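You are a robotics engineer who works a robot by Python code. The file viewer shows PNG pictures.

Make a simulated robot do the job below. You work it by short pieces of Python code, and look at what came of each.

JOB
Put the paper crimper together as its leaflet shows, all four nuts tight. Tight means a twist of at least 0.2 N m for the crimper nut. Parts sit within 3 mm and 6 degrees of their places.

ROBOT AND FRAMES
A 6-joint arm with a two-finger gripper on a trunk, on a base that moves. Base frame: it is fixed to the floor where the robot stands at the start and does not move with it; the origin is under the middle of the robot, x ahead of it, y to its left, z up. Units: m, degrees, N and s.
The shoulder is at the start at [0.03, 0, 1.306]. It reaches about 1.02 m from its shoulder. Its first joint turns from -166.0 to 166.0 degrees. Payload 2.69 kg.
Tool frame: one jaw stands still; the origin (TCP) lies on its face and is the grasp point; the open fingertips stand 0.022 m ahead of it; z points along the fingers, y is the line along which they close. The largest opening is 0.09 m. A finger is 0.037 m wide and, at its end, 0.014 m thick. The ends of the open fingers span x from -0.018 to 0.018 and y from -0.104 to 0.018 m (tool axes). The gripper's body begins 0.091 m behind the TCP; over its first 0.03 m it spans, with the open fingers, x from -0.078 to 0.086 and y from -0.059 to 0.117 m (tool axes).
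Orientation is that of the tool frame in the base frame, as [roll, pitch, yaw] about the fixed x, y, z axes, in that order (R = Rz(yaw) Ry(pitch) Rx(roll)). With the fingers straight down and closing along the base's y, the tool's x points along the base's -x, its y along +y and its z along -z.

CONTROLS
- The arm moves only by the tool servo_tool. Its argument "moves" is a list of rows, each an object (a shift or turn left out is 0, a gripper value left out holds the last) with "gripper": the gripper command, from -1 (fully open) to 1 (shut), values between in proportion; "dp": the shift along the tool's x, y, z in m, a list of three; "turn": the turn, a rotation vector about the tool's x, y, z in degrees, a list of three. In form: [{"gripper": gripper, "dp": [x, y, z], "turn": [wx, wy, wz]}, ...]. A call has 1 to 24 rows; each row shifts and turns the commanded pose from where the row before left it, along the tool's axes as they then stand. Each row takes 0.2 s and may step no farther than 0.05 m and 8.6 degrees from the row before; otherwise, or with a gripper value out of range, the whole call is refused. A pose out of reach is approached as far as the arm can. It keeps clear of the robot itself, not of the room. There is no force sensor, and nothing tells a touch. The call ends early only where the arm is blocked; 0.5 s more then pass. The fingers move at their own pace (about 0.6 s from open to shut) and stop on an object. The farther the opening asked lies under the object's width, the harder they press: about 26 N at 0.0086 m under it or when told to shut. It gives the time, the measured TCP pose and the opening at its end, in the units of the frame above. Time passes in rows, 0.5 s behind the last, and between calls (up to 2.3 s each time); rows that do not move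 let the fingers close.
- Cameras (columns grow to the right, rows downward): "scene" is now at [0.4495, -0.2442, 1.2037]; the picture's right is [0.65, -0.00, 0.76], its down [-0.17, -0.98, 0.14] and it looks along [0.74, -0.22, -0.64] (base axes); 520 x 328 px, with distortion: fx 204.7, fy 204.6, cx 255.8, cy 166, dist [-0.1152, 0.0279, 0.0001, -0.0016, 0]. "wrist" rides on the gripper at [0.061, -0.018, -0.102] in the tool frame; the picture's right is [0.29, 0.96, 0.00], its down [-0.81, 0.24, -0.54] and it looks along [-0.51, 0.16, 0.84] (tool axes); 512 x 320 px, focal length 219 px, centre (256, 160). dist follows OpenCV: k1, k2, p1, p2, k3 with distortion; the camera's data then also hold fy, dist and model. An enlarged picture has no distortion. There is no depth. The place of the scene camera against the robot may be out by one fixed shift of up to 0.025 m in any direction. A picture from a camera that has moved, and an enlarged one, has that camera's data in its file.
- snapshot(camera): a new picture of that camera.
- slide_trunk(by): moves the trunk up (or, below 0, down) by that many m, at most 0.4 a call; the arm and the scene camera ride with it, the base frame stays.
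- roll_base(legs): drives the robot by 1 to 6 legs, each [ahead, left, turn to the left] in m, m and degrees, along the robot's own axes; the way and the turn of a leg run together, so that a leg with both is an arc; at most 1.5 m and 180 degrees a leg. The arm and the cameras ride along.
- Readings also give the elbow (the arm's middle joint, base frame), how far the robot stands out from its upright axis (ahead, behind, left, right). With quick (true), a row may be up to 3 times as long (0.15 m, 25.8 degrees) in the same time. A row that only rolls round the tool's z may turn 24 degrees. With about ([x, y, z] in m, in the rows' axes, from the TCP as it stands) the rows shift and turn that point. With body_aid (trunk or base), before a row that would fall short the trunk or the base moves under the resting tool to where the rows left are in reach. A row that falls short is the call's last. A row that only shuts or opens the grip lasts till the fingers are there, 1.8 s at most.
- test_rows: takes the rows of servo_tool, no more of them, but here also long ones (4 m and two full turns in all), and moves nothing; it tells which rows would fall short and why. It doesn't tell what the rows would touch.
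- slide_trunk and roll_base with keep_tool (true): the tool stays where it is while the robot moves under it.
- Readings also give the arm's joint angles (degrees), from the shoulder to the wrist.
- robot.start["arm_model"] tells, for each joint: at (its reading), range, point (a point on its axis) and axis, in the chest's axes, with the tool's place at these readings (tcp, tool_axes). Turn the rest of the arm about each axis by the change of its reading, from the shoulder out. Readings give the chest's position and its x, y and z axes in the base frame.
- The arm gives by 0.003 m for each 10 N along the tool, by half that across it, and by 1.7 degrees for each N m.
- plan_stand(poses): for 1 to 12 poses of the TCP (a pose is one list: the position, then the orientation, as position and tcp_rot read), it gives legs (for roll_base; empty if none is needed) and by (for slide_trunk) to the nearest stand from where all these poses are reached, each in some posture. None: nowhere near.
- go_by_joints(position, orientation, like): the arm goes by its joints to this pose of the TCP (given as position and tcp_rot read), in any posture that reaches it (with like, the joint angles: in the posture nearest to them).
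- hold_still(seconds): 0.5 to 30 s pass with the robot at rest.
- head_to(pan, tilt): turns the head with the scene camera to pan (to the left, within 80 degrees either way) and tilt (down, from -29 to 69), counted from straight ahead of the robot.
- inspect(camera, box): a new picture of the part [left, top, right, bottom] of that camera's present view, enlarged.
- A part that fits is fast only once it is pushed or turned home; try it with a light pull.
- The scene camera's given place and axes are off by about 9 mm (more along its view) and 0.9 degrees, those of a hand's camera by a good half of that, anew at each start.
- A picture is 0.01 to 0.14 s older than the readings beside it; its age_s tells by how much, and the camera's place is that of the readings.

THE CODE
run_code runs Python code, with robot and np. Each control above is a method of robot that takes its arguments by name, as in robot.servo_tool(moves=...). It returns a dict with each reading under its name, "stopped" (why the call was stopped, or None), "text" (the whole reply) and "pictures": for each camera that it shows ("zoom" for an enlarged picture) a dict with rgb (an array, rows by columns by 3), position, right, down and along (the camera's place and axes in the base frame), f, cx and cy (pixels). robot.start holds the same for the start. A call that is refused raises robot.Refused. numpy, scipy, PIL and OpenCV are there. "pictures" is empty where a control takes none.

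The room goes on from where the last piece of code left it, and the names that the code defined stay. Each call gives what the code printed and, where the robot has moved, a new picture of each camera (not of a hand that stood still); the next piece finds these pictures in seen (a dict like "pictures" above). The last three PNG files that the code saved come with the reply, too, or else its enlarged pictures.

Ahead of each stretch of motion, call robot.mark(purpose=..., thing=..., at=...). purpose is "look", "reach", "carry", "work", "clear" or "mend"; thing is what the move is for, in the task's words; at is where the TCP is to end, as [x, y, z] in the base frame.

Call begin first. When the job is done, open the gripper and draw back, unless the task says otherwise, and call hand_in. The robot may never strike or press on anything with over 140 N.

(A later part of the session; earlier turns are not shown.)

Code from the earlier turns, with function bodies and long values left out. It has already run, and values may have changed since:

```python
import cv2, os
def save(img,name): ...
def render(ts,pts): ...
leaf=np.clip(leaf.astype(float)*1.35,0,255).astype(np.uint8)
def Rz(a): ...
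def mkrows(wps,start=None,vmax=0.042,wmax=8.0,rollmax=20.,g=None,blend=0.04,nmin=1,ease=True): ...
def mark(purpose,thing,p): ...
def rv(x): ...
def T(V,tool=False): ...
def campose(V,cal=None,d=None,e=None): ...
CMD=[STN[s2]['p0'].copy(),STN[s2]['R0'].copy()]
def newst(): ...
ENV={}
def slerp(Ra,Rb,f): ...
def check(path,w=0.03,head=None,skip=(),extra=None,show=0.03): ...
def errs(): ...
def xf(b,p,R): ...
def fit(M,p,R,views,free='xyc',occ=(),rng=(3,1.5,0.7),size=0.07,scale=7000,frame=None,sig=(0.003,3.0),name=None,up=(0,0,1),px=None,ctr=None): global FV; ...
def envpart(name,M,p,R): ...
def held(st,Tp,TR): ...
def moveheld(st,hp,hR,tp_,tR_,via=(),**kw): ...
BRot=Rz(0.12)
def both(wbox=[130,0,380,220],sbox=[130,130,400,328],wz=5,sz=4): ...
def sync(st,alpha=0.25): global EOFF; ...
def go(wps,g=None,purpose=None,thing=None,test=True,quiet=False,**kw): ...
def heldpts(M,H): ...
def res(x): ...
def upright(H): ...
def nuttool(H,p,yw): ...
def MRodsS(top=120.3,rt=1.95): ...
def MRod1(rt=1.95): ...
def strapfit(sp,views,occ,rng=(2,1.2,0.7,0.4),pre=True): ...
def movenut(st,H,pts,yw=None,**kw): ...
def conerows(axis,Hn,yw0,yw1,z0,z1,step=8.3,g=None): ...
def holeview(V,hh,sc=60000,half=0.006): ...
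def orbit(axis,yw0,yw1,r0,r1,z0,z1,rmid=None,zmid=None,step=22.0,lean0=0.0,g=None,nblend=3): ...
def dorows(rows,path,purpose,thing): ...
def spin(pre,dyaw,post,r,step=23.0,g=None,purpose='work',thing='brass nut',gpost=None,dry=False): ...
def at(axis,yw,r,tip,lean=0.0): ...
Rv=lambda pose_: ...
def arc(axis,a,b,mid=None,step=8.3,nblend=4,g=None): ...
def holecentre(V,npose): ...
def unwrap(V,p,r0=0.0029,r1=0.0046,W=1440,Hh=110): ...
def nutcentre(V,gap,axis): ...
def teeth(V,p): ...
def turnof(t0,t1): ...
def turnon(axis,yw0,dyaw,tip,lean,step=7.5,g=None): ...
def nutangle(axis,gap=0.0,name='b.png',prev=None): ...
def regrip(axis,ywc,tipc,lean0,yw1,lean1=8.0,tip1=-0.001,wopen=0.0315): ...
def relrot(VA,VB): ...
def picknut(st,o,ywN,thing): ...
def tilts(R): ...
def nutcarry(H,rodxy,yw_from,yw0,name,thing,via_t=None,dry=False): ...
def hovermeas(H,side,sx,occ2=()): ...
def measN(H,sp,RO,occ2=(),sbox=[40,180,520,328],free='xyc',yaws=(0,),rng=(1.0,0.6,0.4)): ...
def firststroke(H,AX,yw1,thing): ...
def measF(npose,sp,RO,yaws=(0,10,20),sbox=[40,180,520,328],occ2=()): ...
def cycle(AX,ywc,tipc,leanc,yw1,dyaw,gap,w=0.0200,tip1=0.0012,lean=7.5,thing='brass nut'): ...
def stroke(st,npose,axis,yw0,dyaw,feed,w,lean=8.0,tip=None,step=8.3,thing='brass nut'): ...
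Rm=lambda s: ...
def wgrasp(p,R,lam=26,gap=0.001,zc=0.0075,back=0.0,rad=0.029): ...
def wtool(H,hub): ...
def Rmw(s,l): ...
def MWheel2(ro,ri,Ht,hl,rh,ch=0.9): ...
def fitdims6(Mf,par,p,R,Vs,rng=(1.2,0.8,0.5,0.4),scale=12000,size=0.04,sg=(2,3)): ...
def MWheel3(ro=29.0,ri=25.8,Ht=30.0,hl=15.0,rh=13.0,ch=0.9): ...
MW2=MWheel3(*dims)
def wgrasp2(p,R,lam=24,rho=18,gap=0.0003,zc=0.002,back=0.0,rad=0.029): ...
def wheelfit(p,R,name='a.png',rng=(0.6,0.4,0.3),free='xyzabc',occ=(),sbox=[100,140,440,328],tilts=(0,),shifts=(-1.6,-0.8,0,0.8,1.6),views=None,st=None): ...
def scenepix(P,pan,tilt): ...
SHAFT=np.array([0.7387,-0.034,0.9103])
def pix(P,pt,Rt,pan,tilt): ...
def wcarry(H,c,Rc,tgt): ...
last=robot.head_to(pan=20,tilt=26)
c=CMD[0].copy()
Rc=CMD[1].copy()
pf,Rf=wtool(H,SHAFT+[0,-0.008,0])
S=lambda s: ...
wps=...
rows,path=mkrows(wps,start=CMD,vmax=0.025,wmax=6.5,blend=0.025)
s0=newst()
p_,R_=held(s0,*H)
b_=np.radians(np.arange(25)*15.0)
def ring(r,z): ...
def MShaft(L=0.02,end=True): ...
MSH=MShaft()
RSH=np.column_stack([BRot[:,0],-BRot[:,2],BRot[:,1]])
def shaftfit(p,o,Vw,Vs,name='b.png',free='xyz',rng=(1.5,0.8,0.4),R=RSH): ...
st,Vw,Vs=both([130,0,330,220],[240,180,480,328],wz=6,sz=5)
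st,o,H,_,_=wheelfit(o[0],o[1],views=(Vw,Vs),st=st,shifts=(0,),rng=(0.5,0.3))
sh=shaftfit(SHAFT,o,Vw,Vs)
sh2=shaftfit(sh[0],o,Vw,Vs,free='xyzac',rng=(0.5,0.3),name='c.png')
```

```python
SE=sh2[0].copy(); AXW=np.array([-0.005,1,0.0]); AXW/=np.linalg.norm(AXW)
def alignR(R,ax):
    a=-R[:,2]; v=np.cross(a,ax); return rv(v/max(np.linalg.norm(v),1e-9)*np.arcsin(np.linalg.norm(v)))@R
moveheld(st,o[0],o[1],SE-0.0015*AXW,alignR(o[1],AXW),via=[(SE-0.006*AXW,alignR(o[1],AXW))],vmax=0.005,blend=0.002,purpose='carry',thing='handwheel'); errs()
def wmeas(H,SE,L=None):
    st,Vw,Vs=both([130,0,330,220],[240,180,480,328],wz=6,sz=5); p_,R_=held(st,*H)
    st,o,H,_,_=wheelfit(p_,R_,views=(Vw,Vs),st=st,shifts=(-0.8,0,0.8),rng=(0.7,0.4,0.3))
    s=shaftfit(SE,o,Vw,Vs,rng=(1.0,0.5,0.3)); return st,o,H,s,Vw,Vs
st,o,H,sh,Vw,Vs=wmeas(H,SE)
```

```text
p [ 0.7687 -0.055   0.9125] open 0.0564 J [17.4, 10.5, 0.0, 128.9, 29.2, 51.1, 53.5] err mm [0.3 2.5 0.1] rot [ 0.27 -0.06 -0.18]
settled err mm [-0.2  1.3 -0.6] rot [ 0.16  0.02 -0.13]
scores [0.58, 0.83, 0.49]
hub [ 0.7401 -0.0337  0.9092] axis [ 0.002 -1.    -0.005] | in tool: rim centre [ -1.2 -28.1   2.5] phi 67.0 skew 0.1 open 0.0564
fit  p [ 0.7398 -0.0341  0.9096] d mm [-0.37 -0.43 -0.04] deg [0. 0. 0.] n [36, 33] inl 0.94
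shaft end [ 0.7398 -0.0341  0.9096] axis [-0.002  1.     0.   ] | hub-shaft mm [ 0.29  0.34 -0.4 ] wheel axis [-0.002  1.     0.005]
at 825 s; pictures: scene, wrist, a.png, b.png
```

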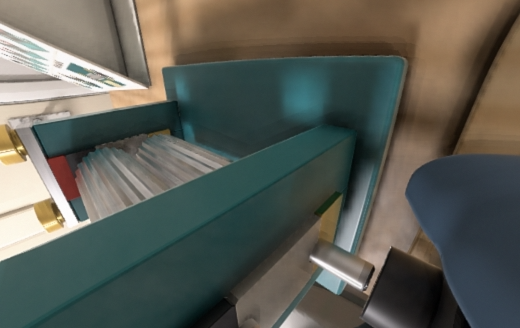

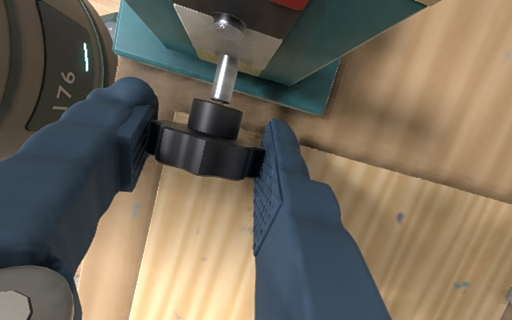

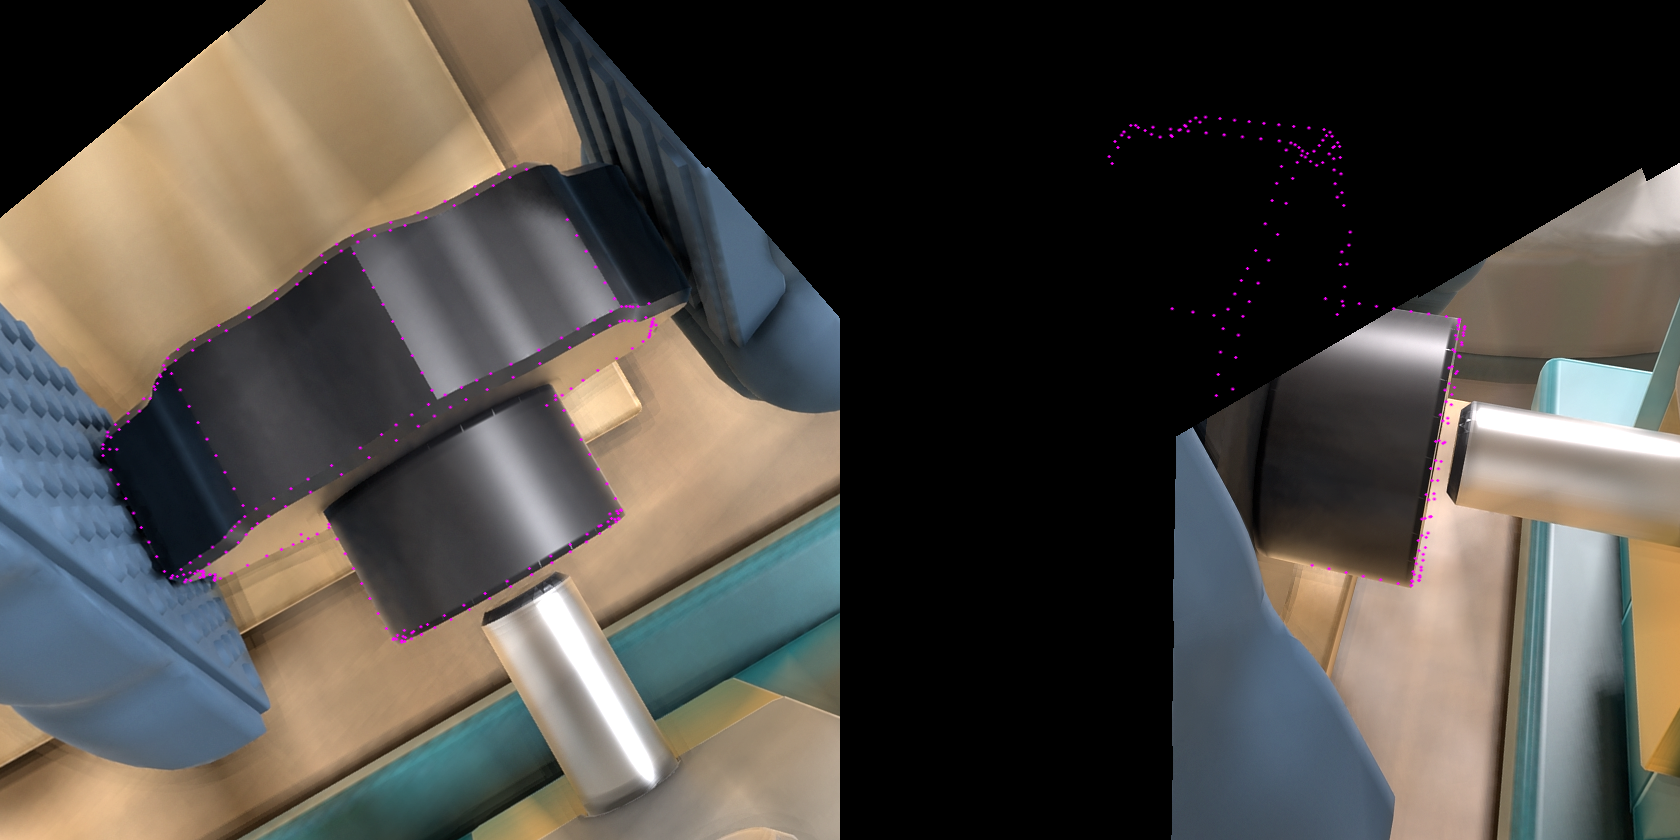

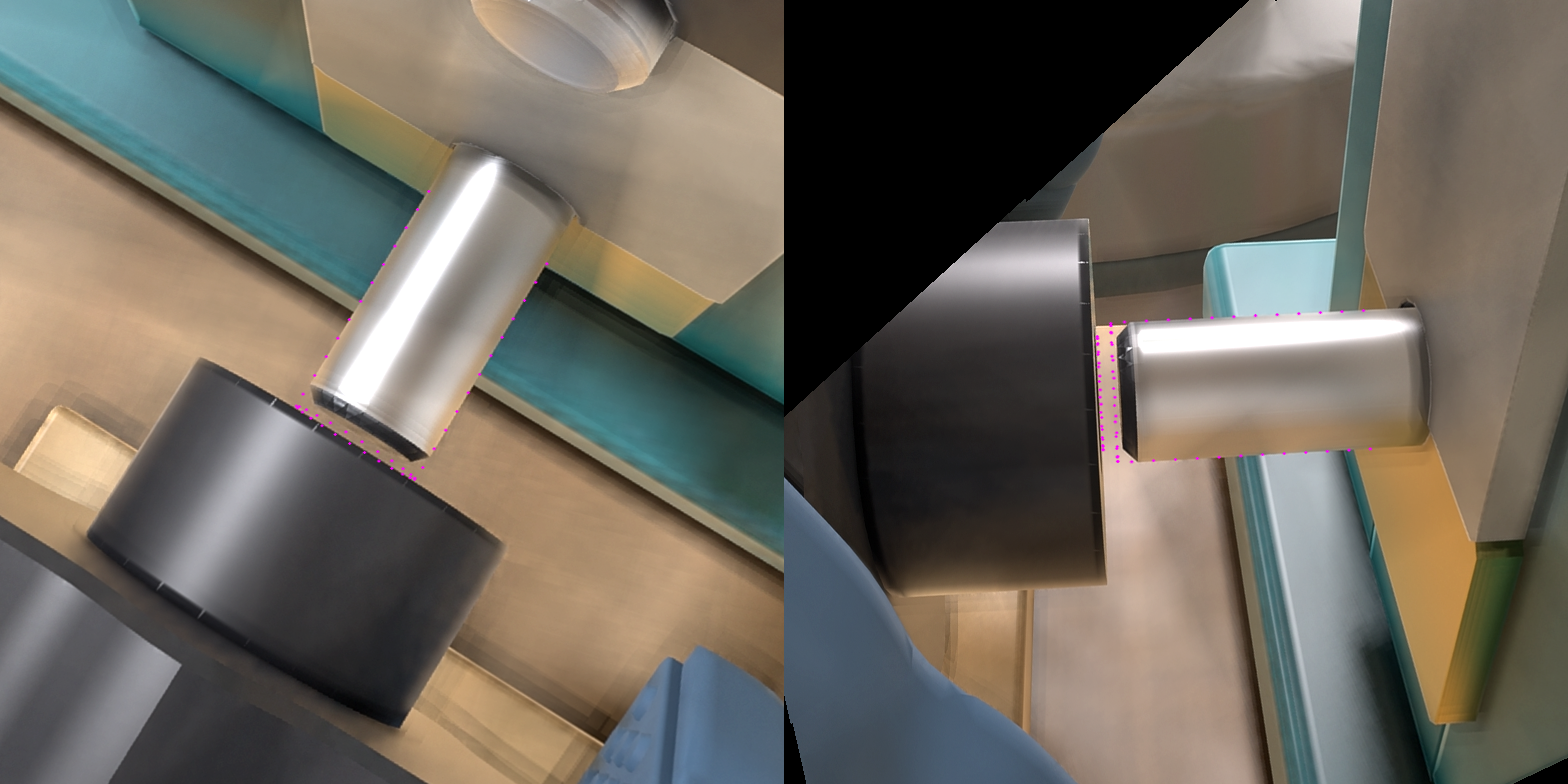

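```python
SE=np.array([0.7398,-0.0326,0.9096]); hub0=o[0].copy()
moveheld(st,o[0],o[1],SE+0.010*AXW,o[1],via=[(SE+0.001*AXW,o[1])],vmax=0.003,blend=0.001,purpose='work',thing='handwheel'); errs()
def wlook(H,name='b.png'):
    st,Vw,Vs=both([130,0,330,220],[240,180,480,328],wz=6,sz=5); p_,R_=held(st,*H)
    st,o,H,_,_=wheelfit(p_,R_,views=(Vw,Vs),st=st,shifts=(-1.6,-0.8,0,0.8,1.6),rng=(0.7,0.4,0.3))
    ims=[]
    for V in (Vw,Vs):
        cw=campose(V)[0]; u=np.cross(SE-cw,[0,1,0]); u/=np.linalg.norm(u); sc=15000
        U,W_=np.meshgrid(np.arange(900),np.arange(600)); P=np.array([SE[0],-0.05,SE[2]])+(U/sc)[...,None]*[0,1,0]+((W_-300)/sc)[...,None]*u
        im=np.ascontiguousarray(render(T(V),P))
        for t_ in range(-50,10,2):
            x=int((t_+50)*15); cv2.line(im,(x,290),(x,310 if t_%10 else 330),(255,0,255),1)
            if t_%10==0: cv2.putText(im,str(t_),(x-15,348),0,0.5,(255,0,255),1)
        ims.append(im)
    save(np.hstack(ims),name); return st,o,H
st,o,H=wlook(H)
```

```text
p [ 0.7683 -0.045   0.9132] open 0.0564 J [15.8, 10.1, 0.0, 129.3, 29.7, 50.5, 54.6] err mm [ 0.4 -0.   1. ] rot [ 0.11 -0.08  0.05]
settled err mm [ 0.6 -0.7  0.5] rot [-0.05 -0.   -0.03]
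scores [0.55, 0.65, 0.83, 0.49, 0.41]
hub [ 0.7403 -0.0233  0.9101] axis [ 0.001 -1.    -0.003] | in tool: rim centre [ -1.2 -28.1   2.5] phi 66.9 skew 0.1 open 0.0564
at 826 s; pictures: scene, wrist, a.png, b.png
```

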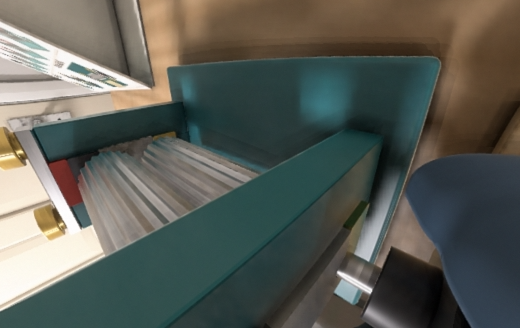

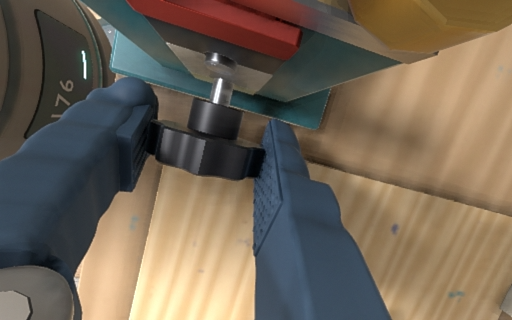

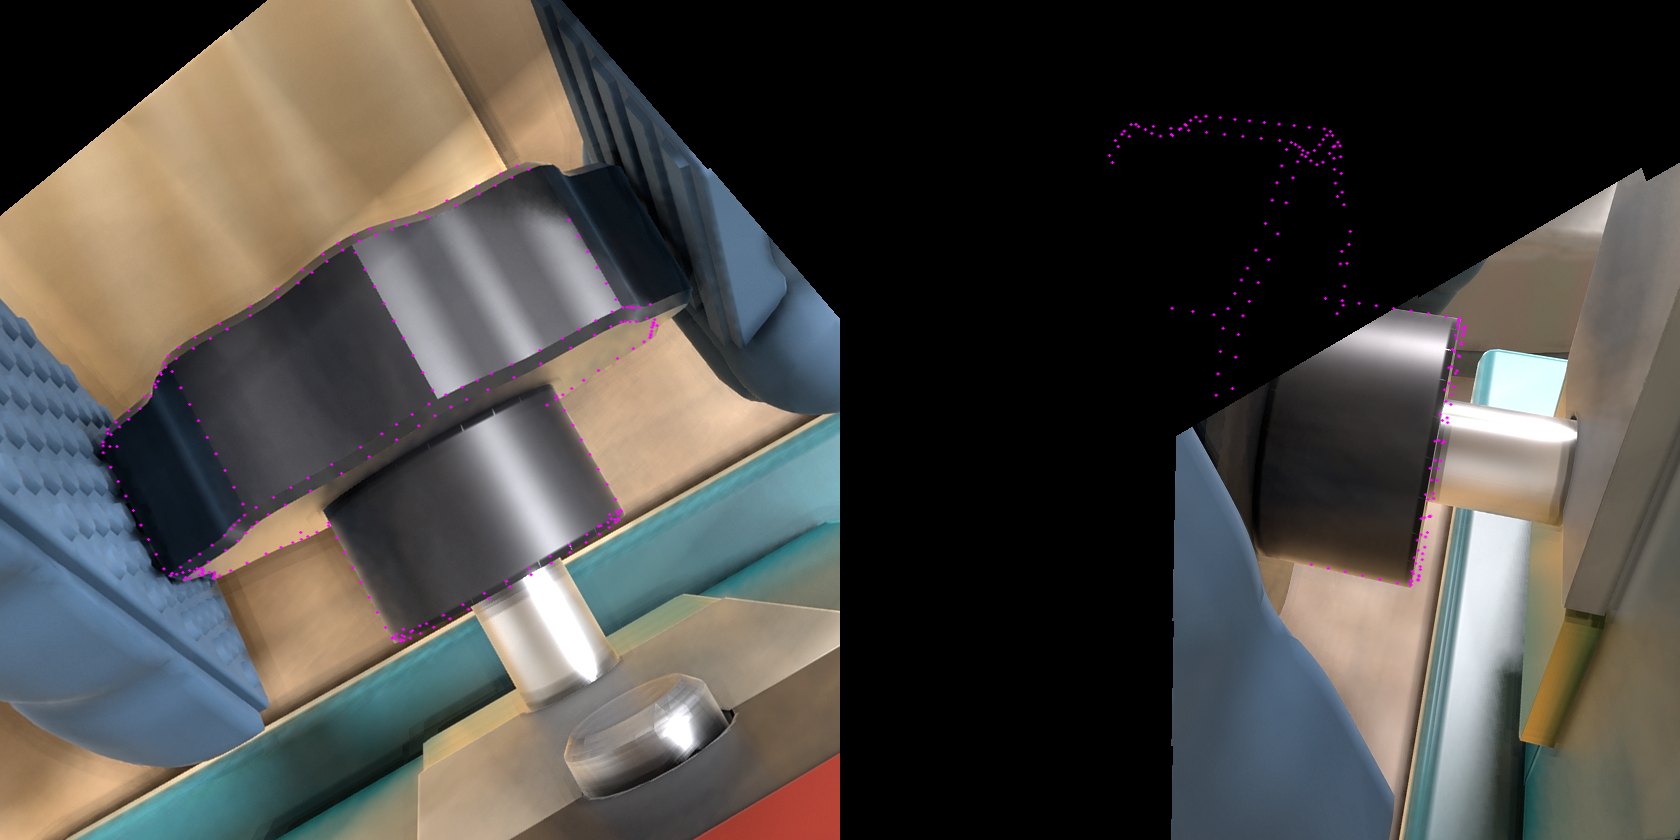

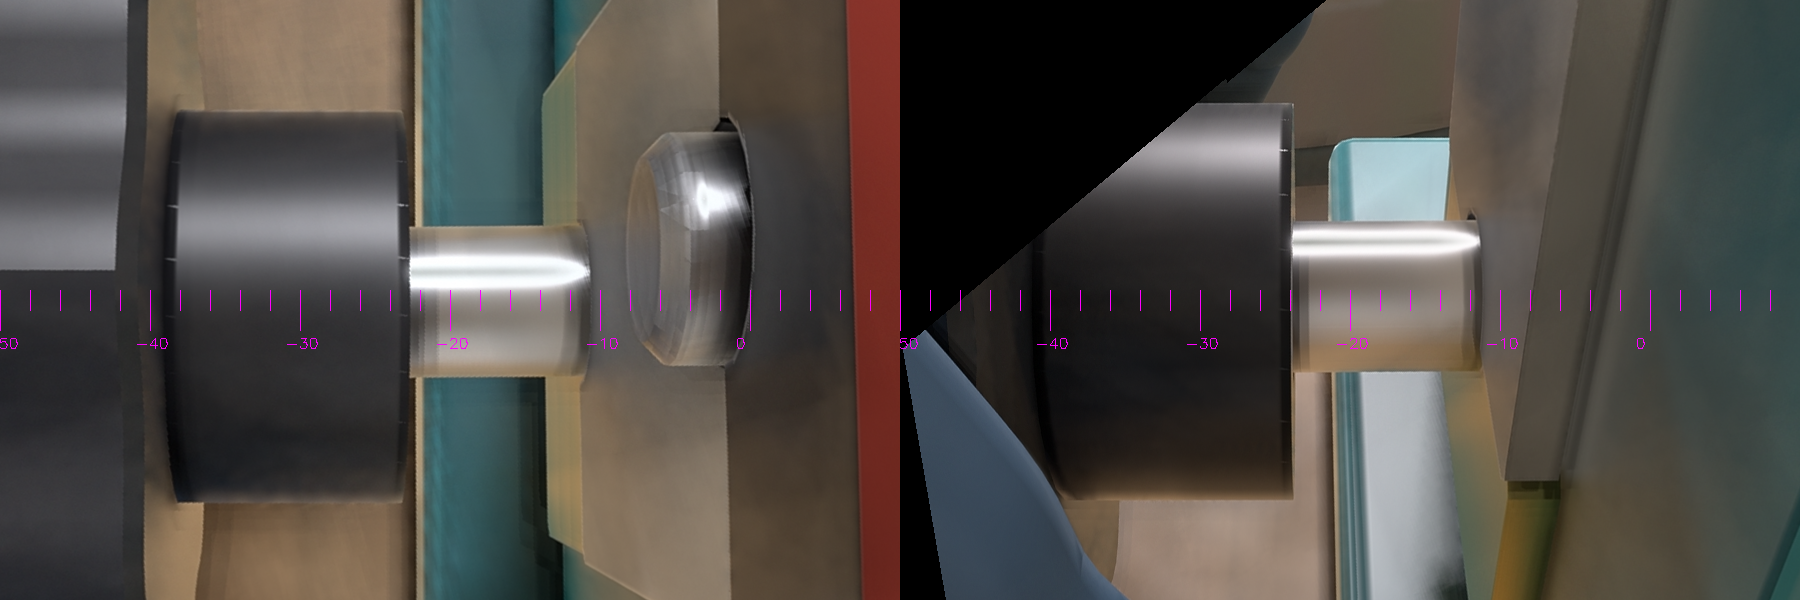

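```python
go([(CMD[0]+0.0045*AXW,CMD[1])],vmax=0.002,purpose='work',thing='handwheel'); errs()
st,o,H=wlook(H)
```

```text
p [ 0.7684 -0.0409  0.9135] open 0.0564 J [15.2, 10.0, 0.0, 129.5, 29.8, 50.3, 55.0] err mm [ 0.4 -0.4  1.3] rot [-0.09 -0.08  0.25]
settled err mm [-0.  -0.5  0.6] rot [-0.09  0.07  0.24]
scores [0.49, 0.6, 0.83, 0.48, 0.41]
hub [ 0.7396 -0.0189  0.91  ] axis [ 0.008 -1.     0.005] | in tool: rim centre [ -1.3 -28.1   2.5] phi 66.5 skew 0.2 open 0.0564
at 827 s; pictures: scene, wrist, a.png, b.png
```

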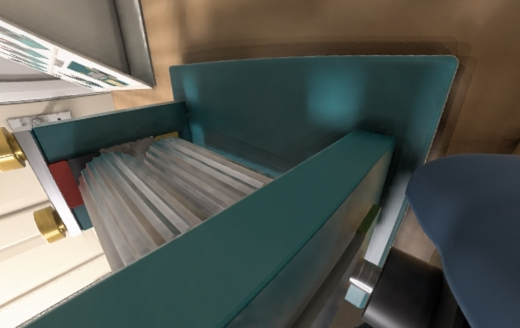

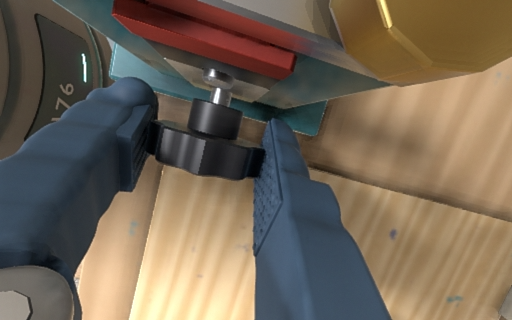

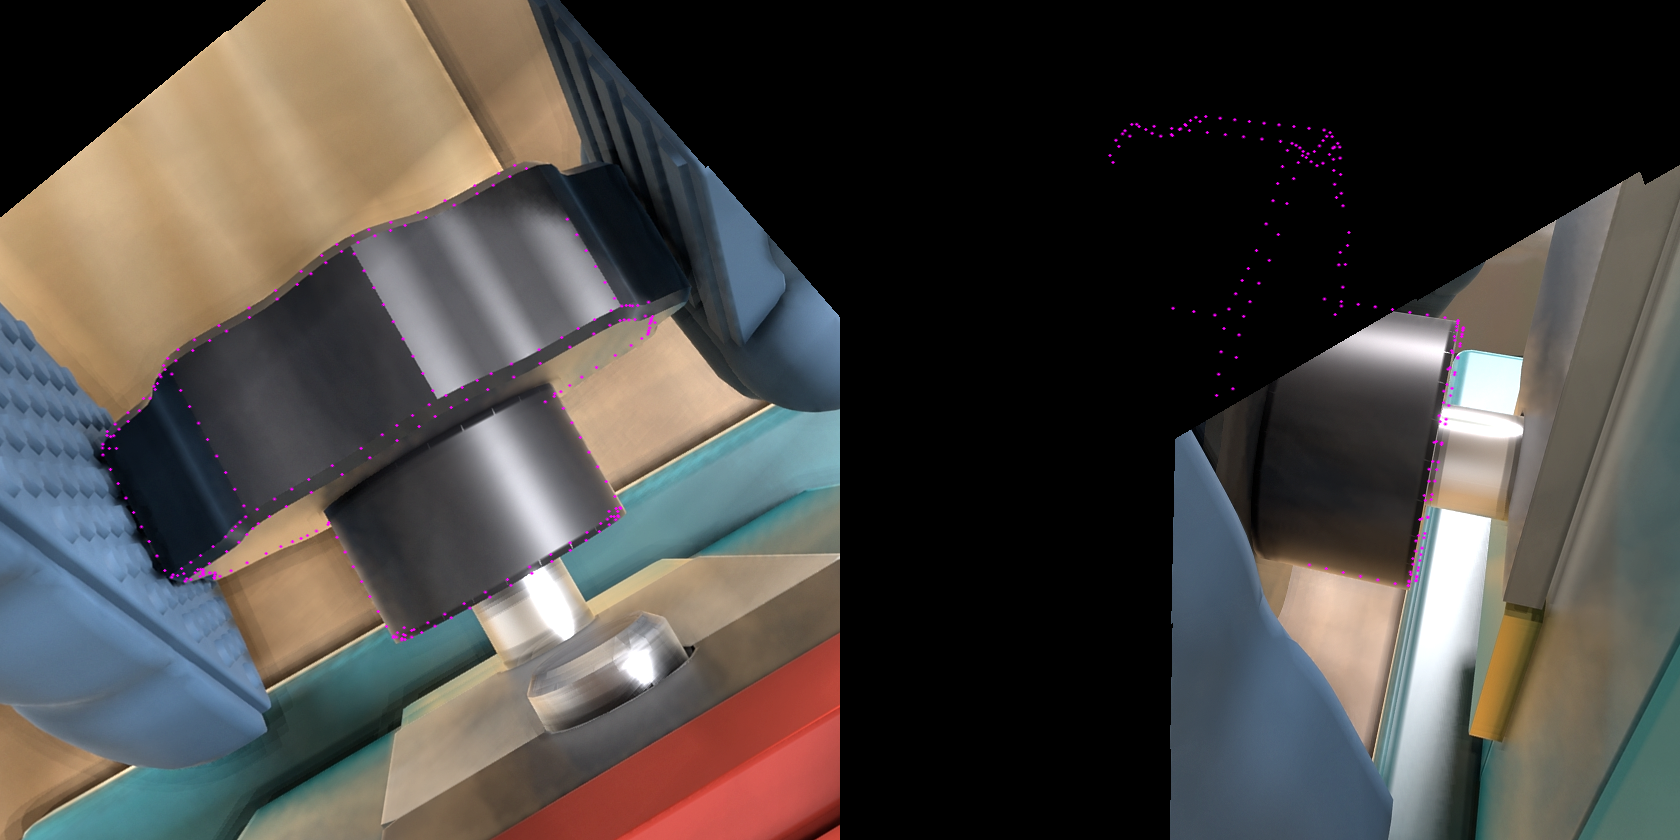

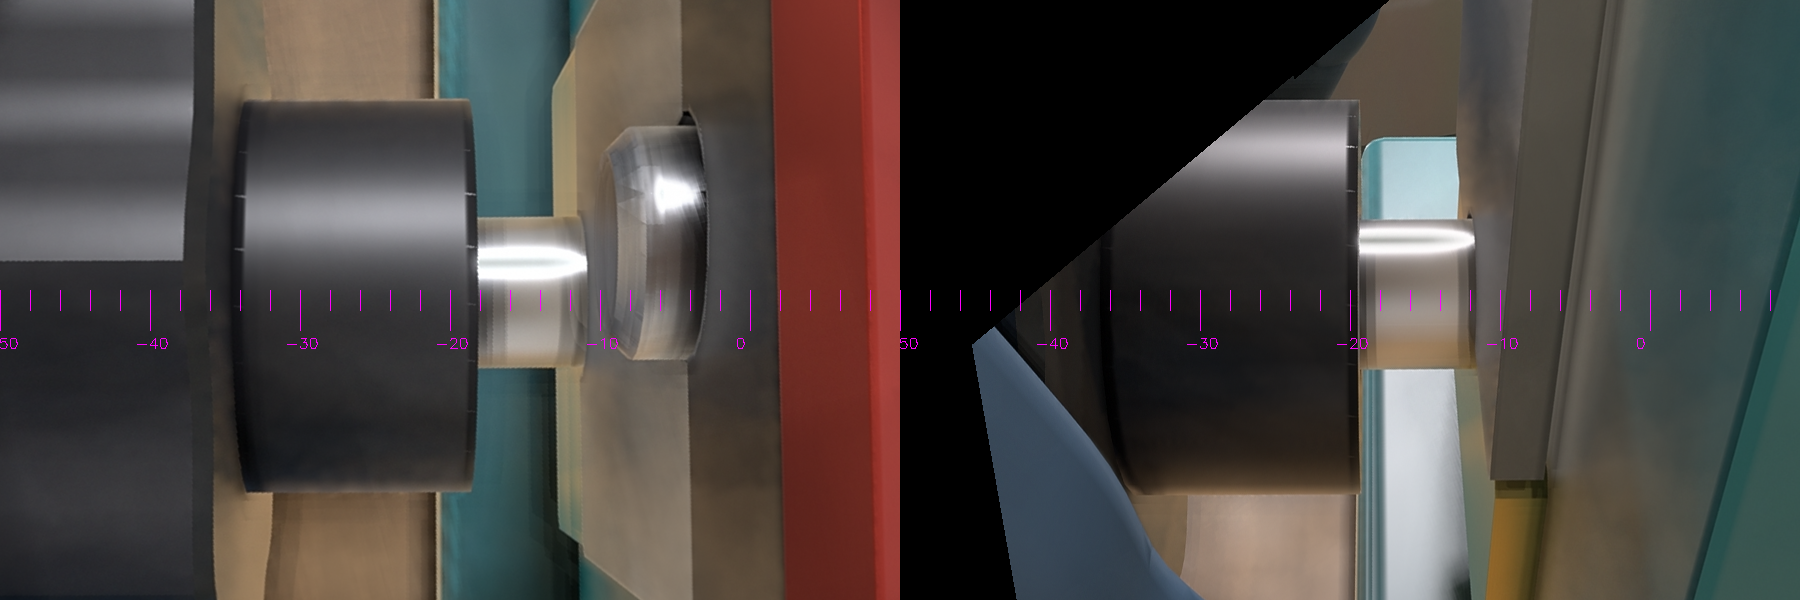

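```python
print(type(leaf), getattr(leaf,'shape',None))
im=leaf if isinstance(leaf,np.ndarray) else np.array(leaf)
s=1900/im.shape[1]; save(cv2.resize(im,None,fx=min(s,1),fy=min(s,1),interpolation=cv2.INTER_AREA),'a.png')
```

```text
<class 'numpy.ndarray'> (1650, 2400, 3)
at 827 s; pictures: a.png
```

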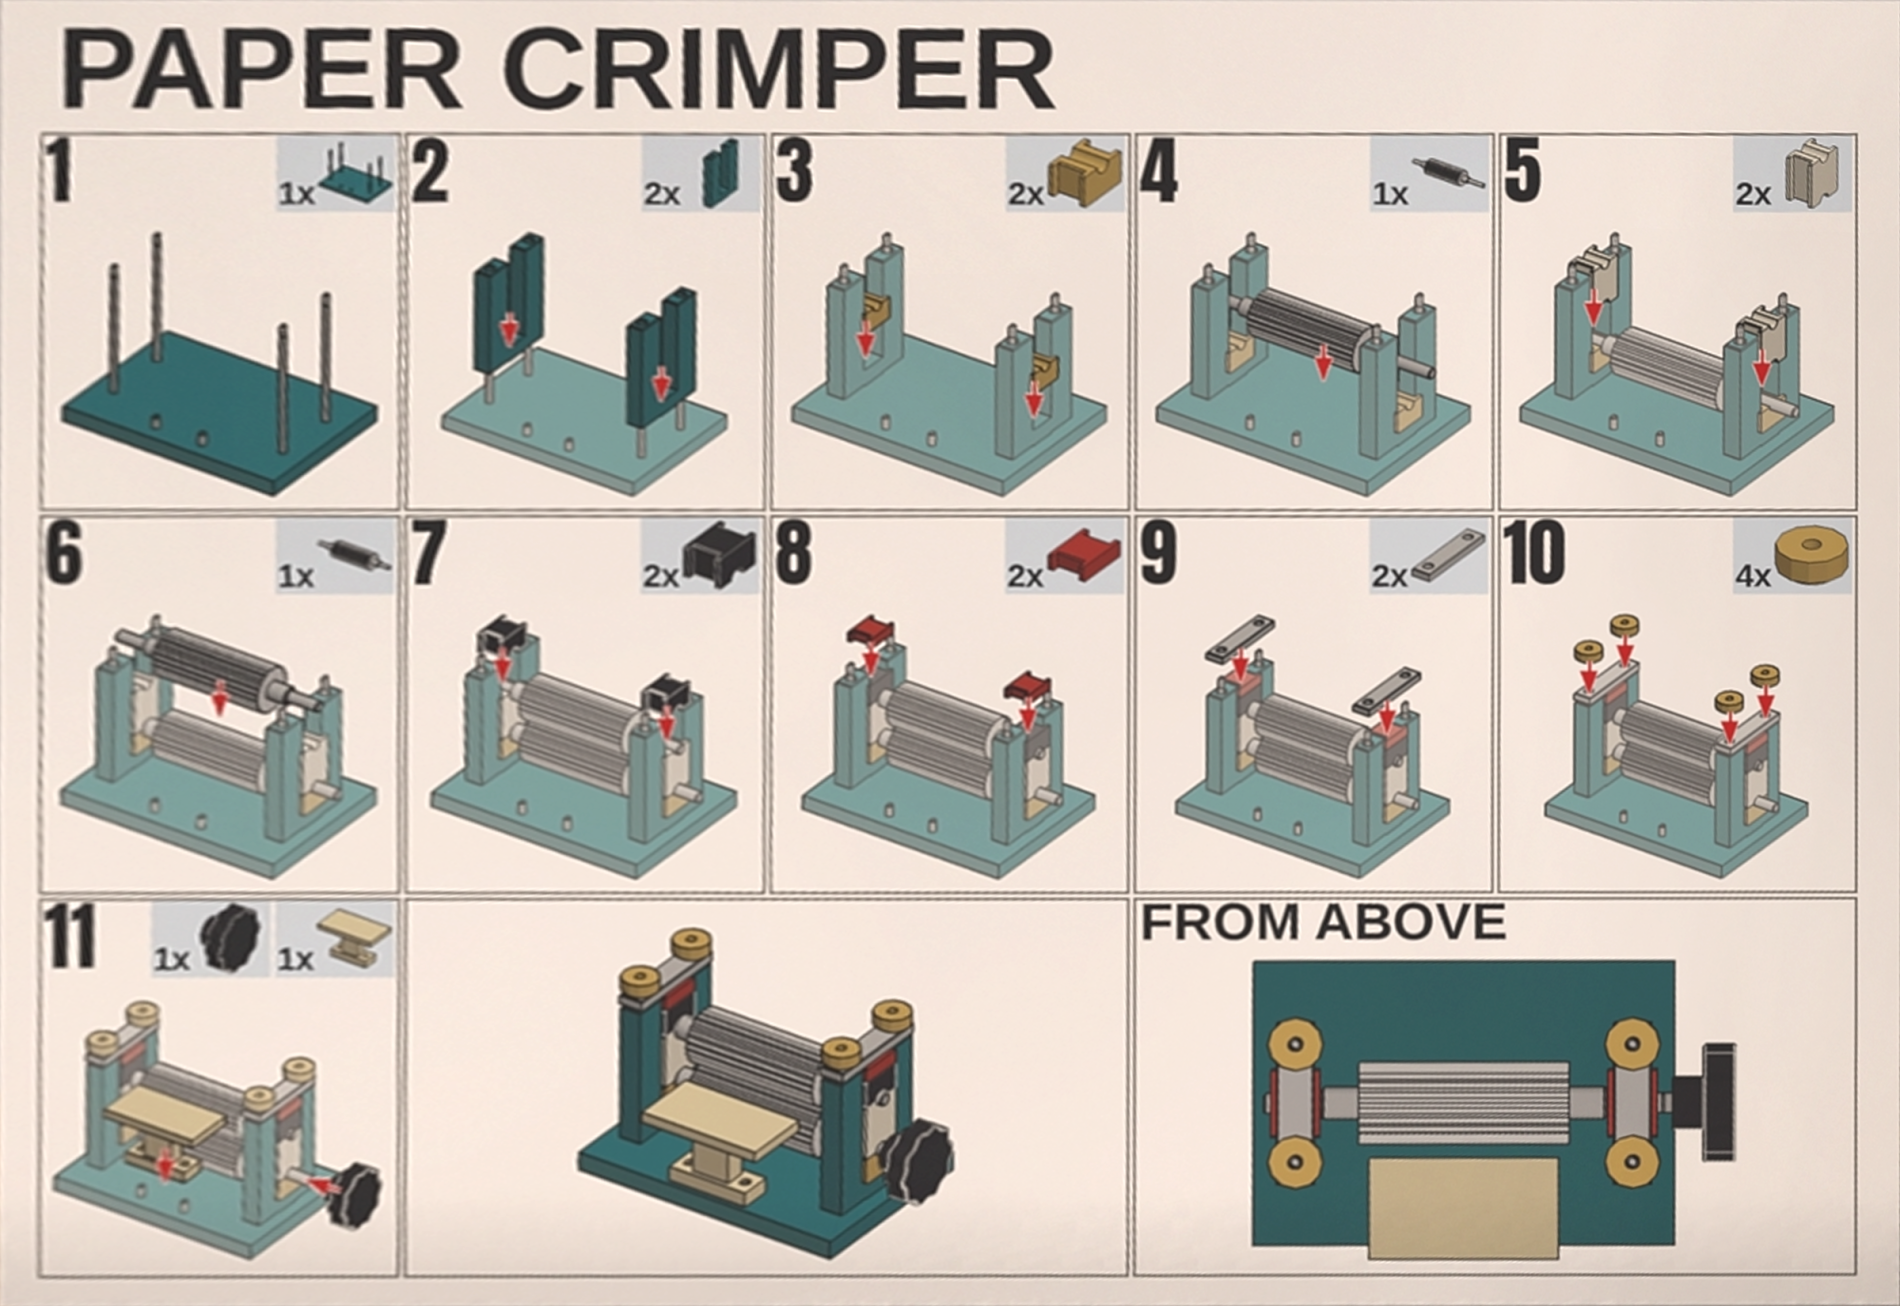

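```python
go([(CMD[0]+0.0025*AXW,CMD[1])],vmax=0.0015,purpose='work',thing='handwheel'); errs()
st,o,H=wlook(H)
```

```text
p [ 0.7681 -0.0398  0.9124] open 0.0564 J [14.9, 10.1, 0.0, 129.4, 29.7, 50.3, 55.1] err mm [ 0.2 -1.8  0.2] rot [-0.09 -0.08  0.45]
settled err mm [ 0.1 -2.2  0.1] rot [-0.1   0.03  0.41]
scores [0.43, 0.58, 0.81, 0.48, 0.42]
hub [ 0.7396 -0.0181  0.9096] axis [ 0.009 -1.     0.008] | in tool: rim centre [ -1.3 -28.2   2.3] phi 66.3 skew 0.1 open 0.0564
at 828 s; pictures: scene, wrist, a.png, b.png
```

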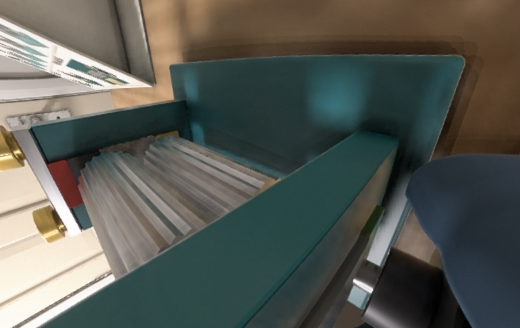

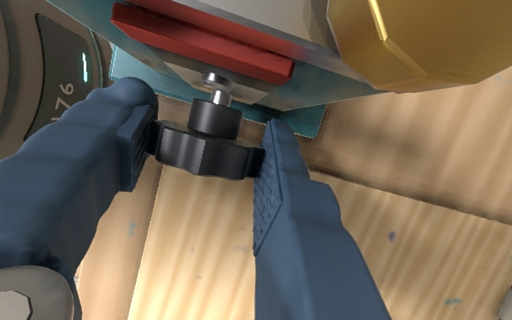

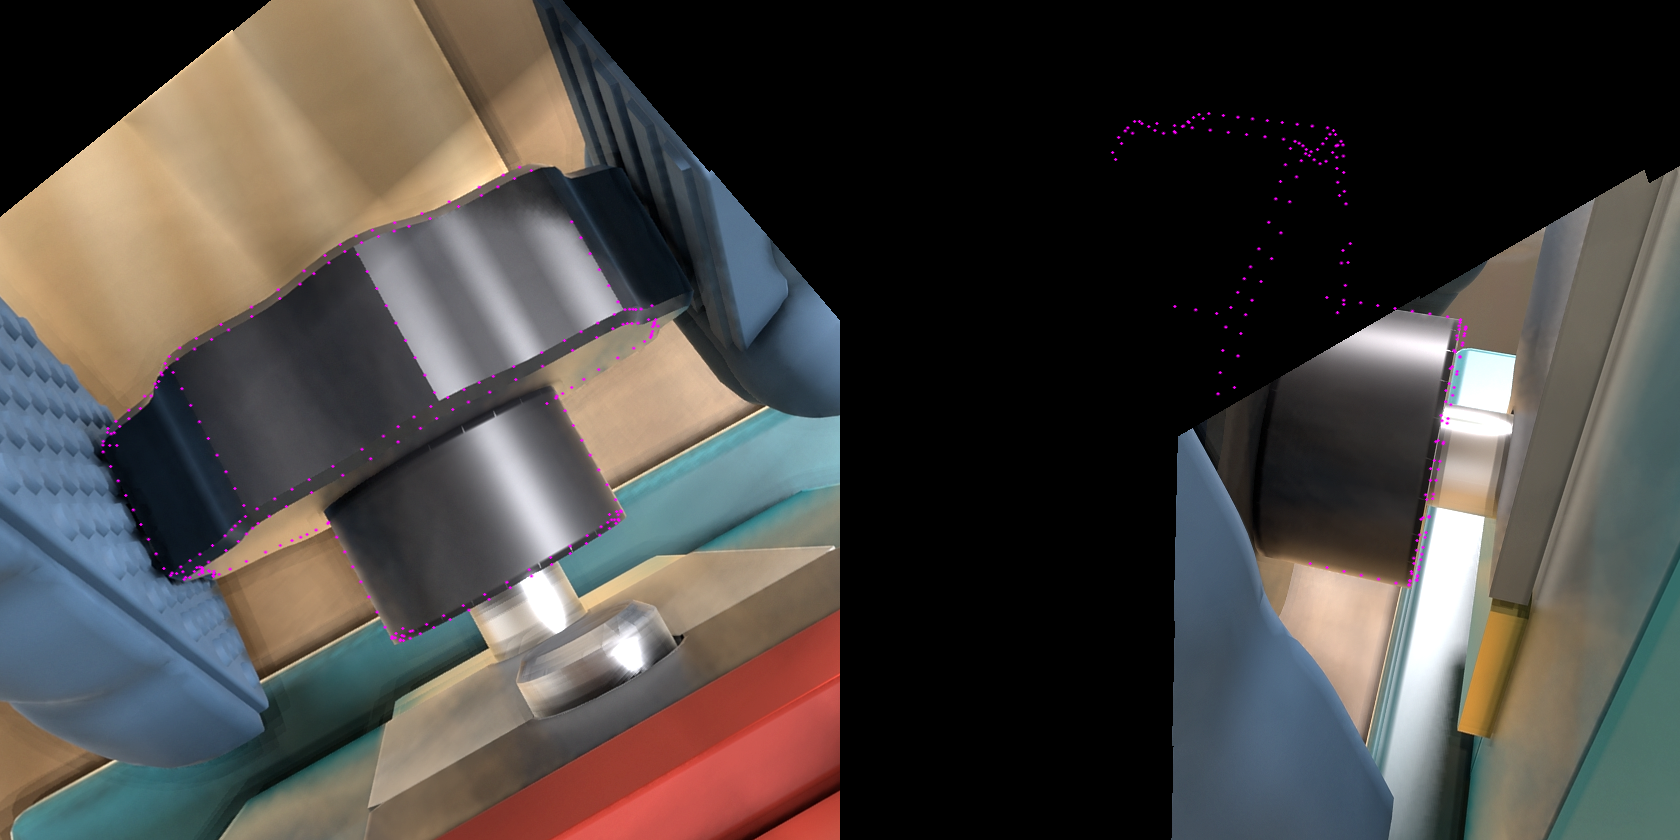

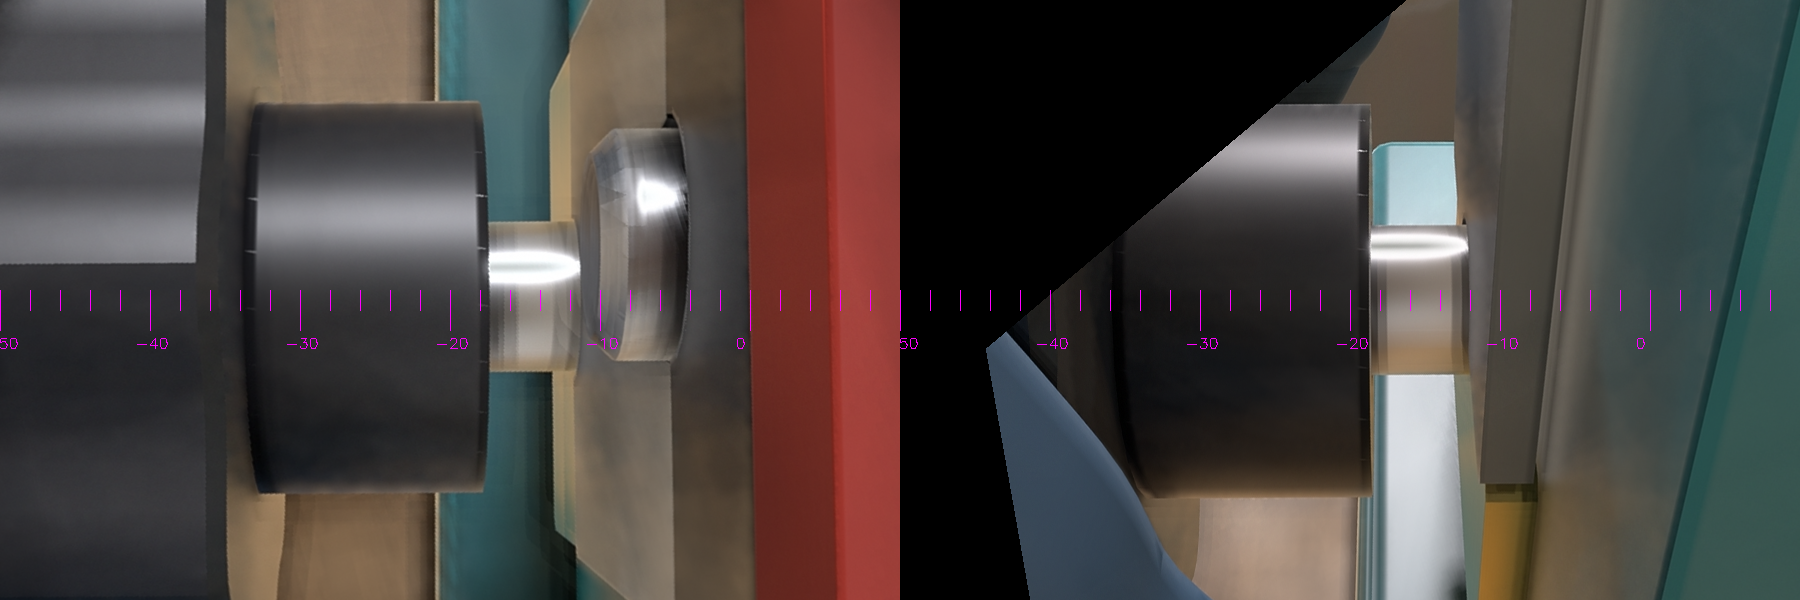

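```python
go([(CMD[0]+0.0015*AXW,CMD[1])],vmax=0.0015,purpose='work',thing='handwheel'); errs()
st,o,H=wlook(H)
```

```text
p [ 0.7681 -0.0397  0.9124] open 0.0564 J [14.8, 10.0, 0.0, 129.5, 29.8, 50.2, 55.1] err mm [ 0.3 -3.2  0.2] rot [-0.09 -0.17  0.41]
settled err mm [ 0.2 -3.5  0.1] rot [-0.1  -0.03  0.41]
scores [0.46, 0.59, 0.82, 0.48, 0.42]
hub [ 0.7397 -0.018   0.9096] axis [ 0.009 -1.     0.006] | in tool: rim centre [ -1.2 -28.2   2.3] phi 66.4 skew 0.1 open 0.0564
at 829 s; pictures: scene, wrist, a.png, b.png
```

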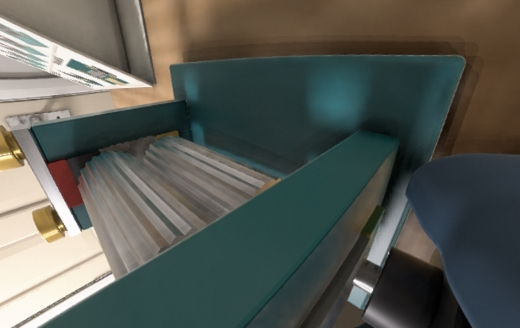

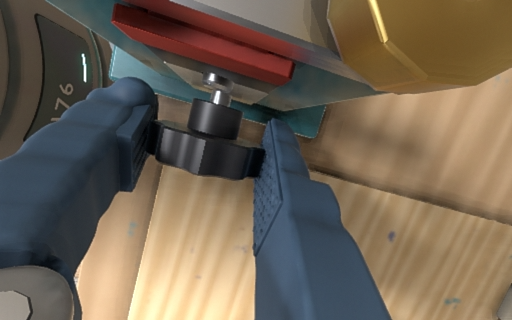

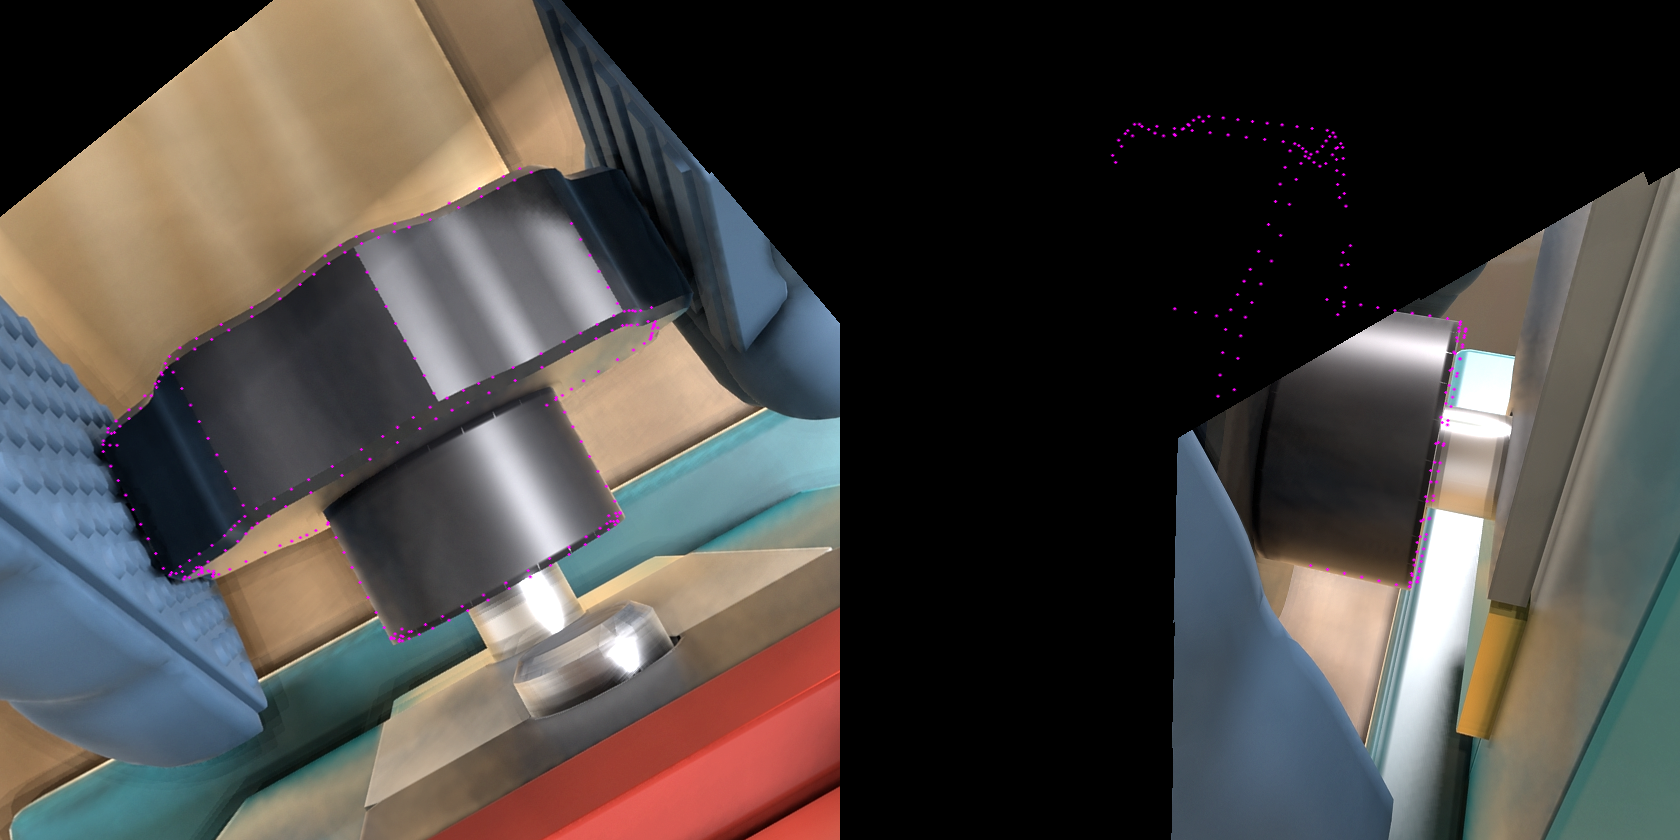

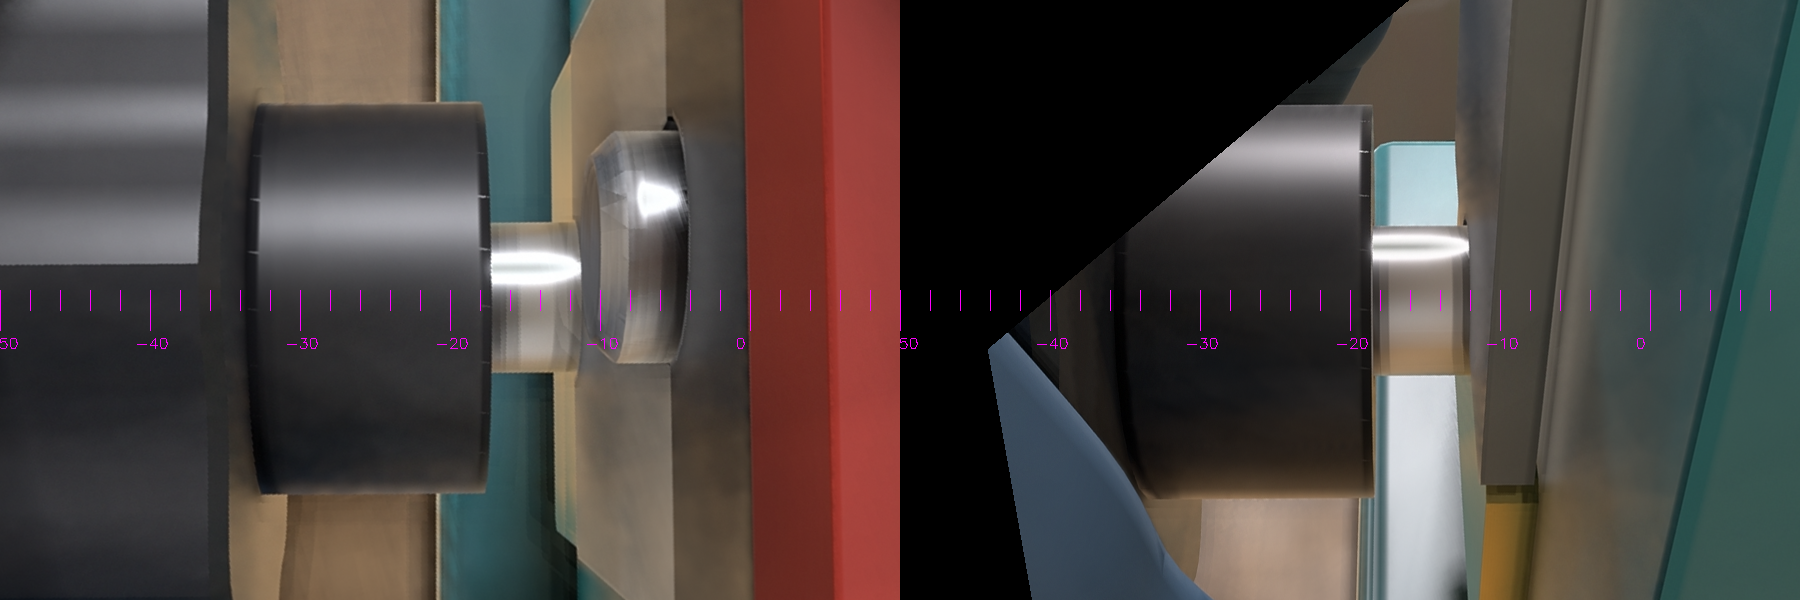

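```python
go([(CMD[0]-0.0070*AXW,CMD[1])],vmax=0.003,purpose='work',thing='handwheel'); errs()
st,o,H=wlook(H)
```

```text
p [ 0.7679 -0.0416  0.9132] open 0.0564 J [15.4, 10.1, 0.0, 129.4, 29.8, 50.5, 54.8] err mm [-0.1  1.9  1. ] rot [ 0.01 -0.08  0.25]
settled err mm [-0.2  1.3  0.8] rot [0.05 0.08 0.27]
scores [0.44, 0.62, 0.81, 0.48, 0.42]
hub [ 0.7393 -0.0202  0.9102] axis [ 0.008 -1.     0.01 ] | in tool: rim centre [ -1.4 -28.2   2.3] phi 66.1 skew 0.2 open 0.0564
at 830 s; pictures: scene, wrist, a.png, b.png
```

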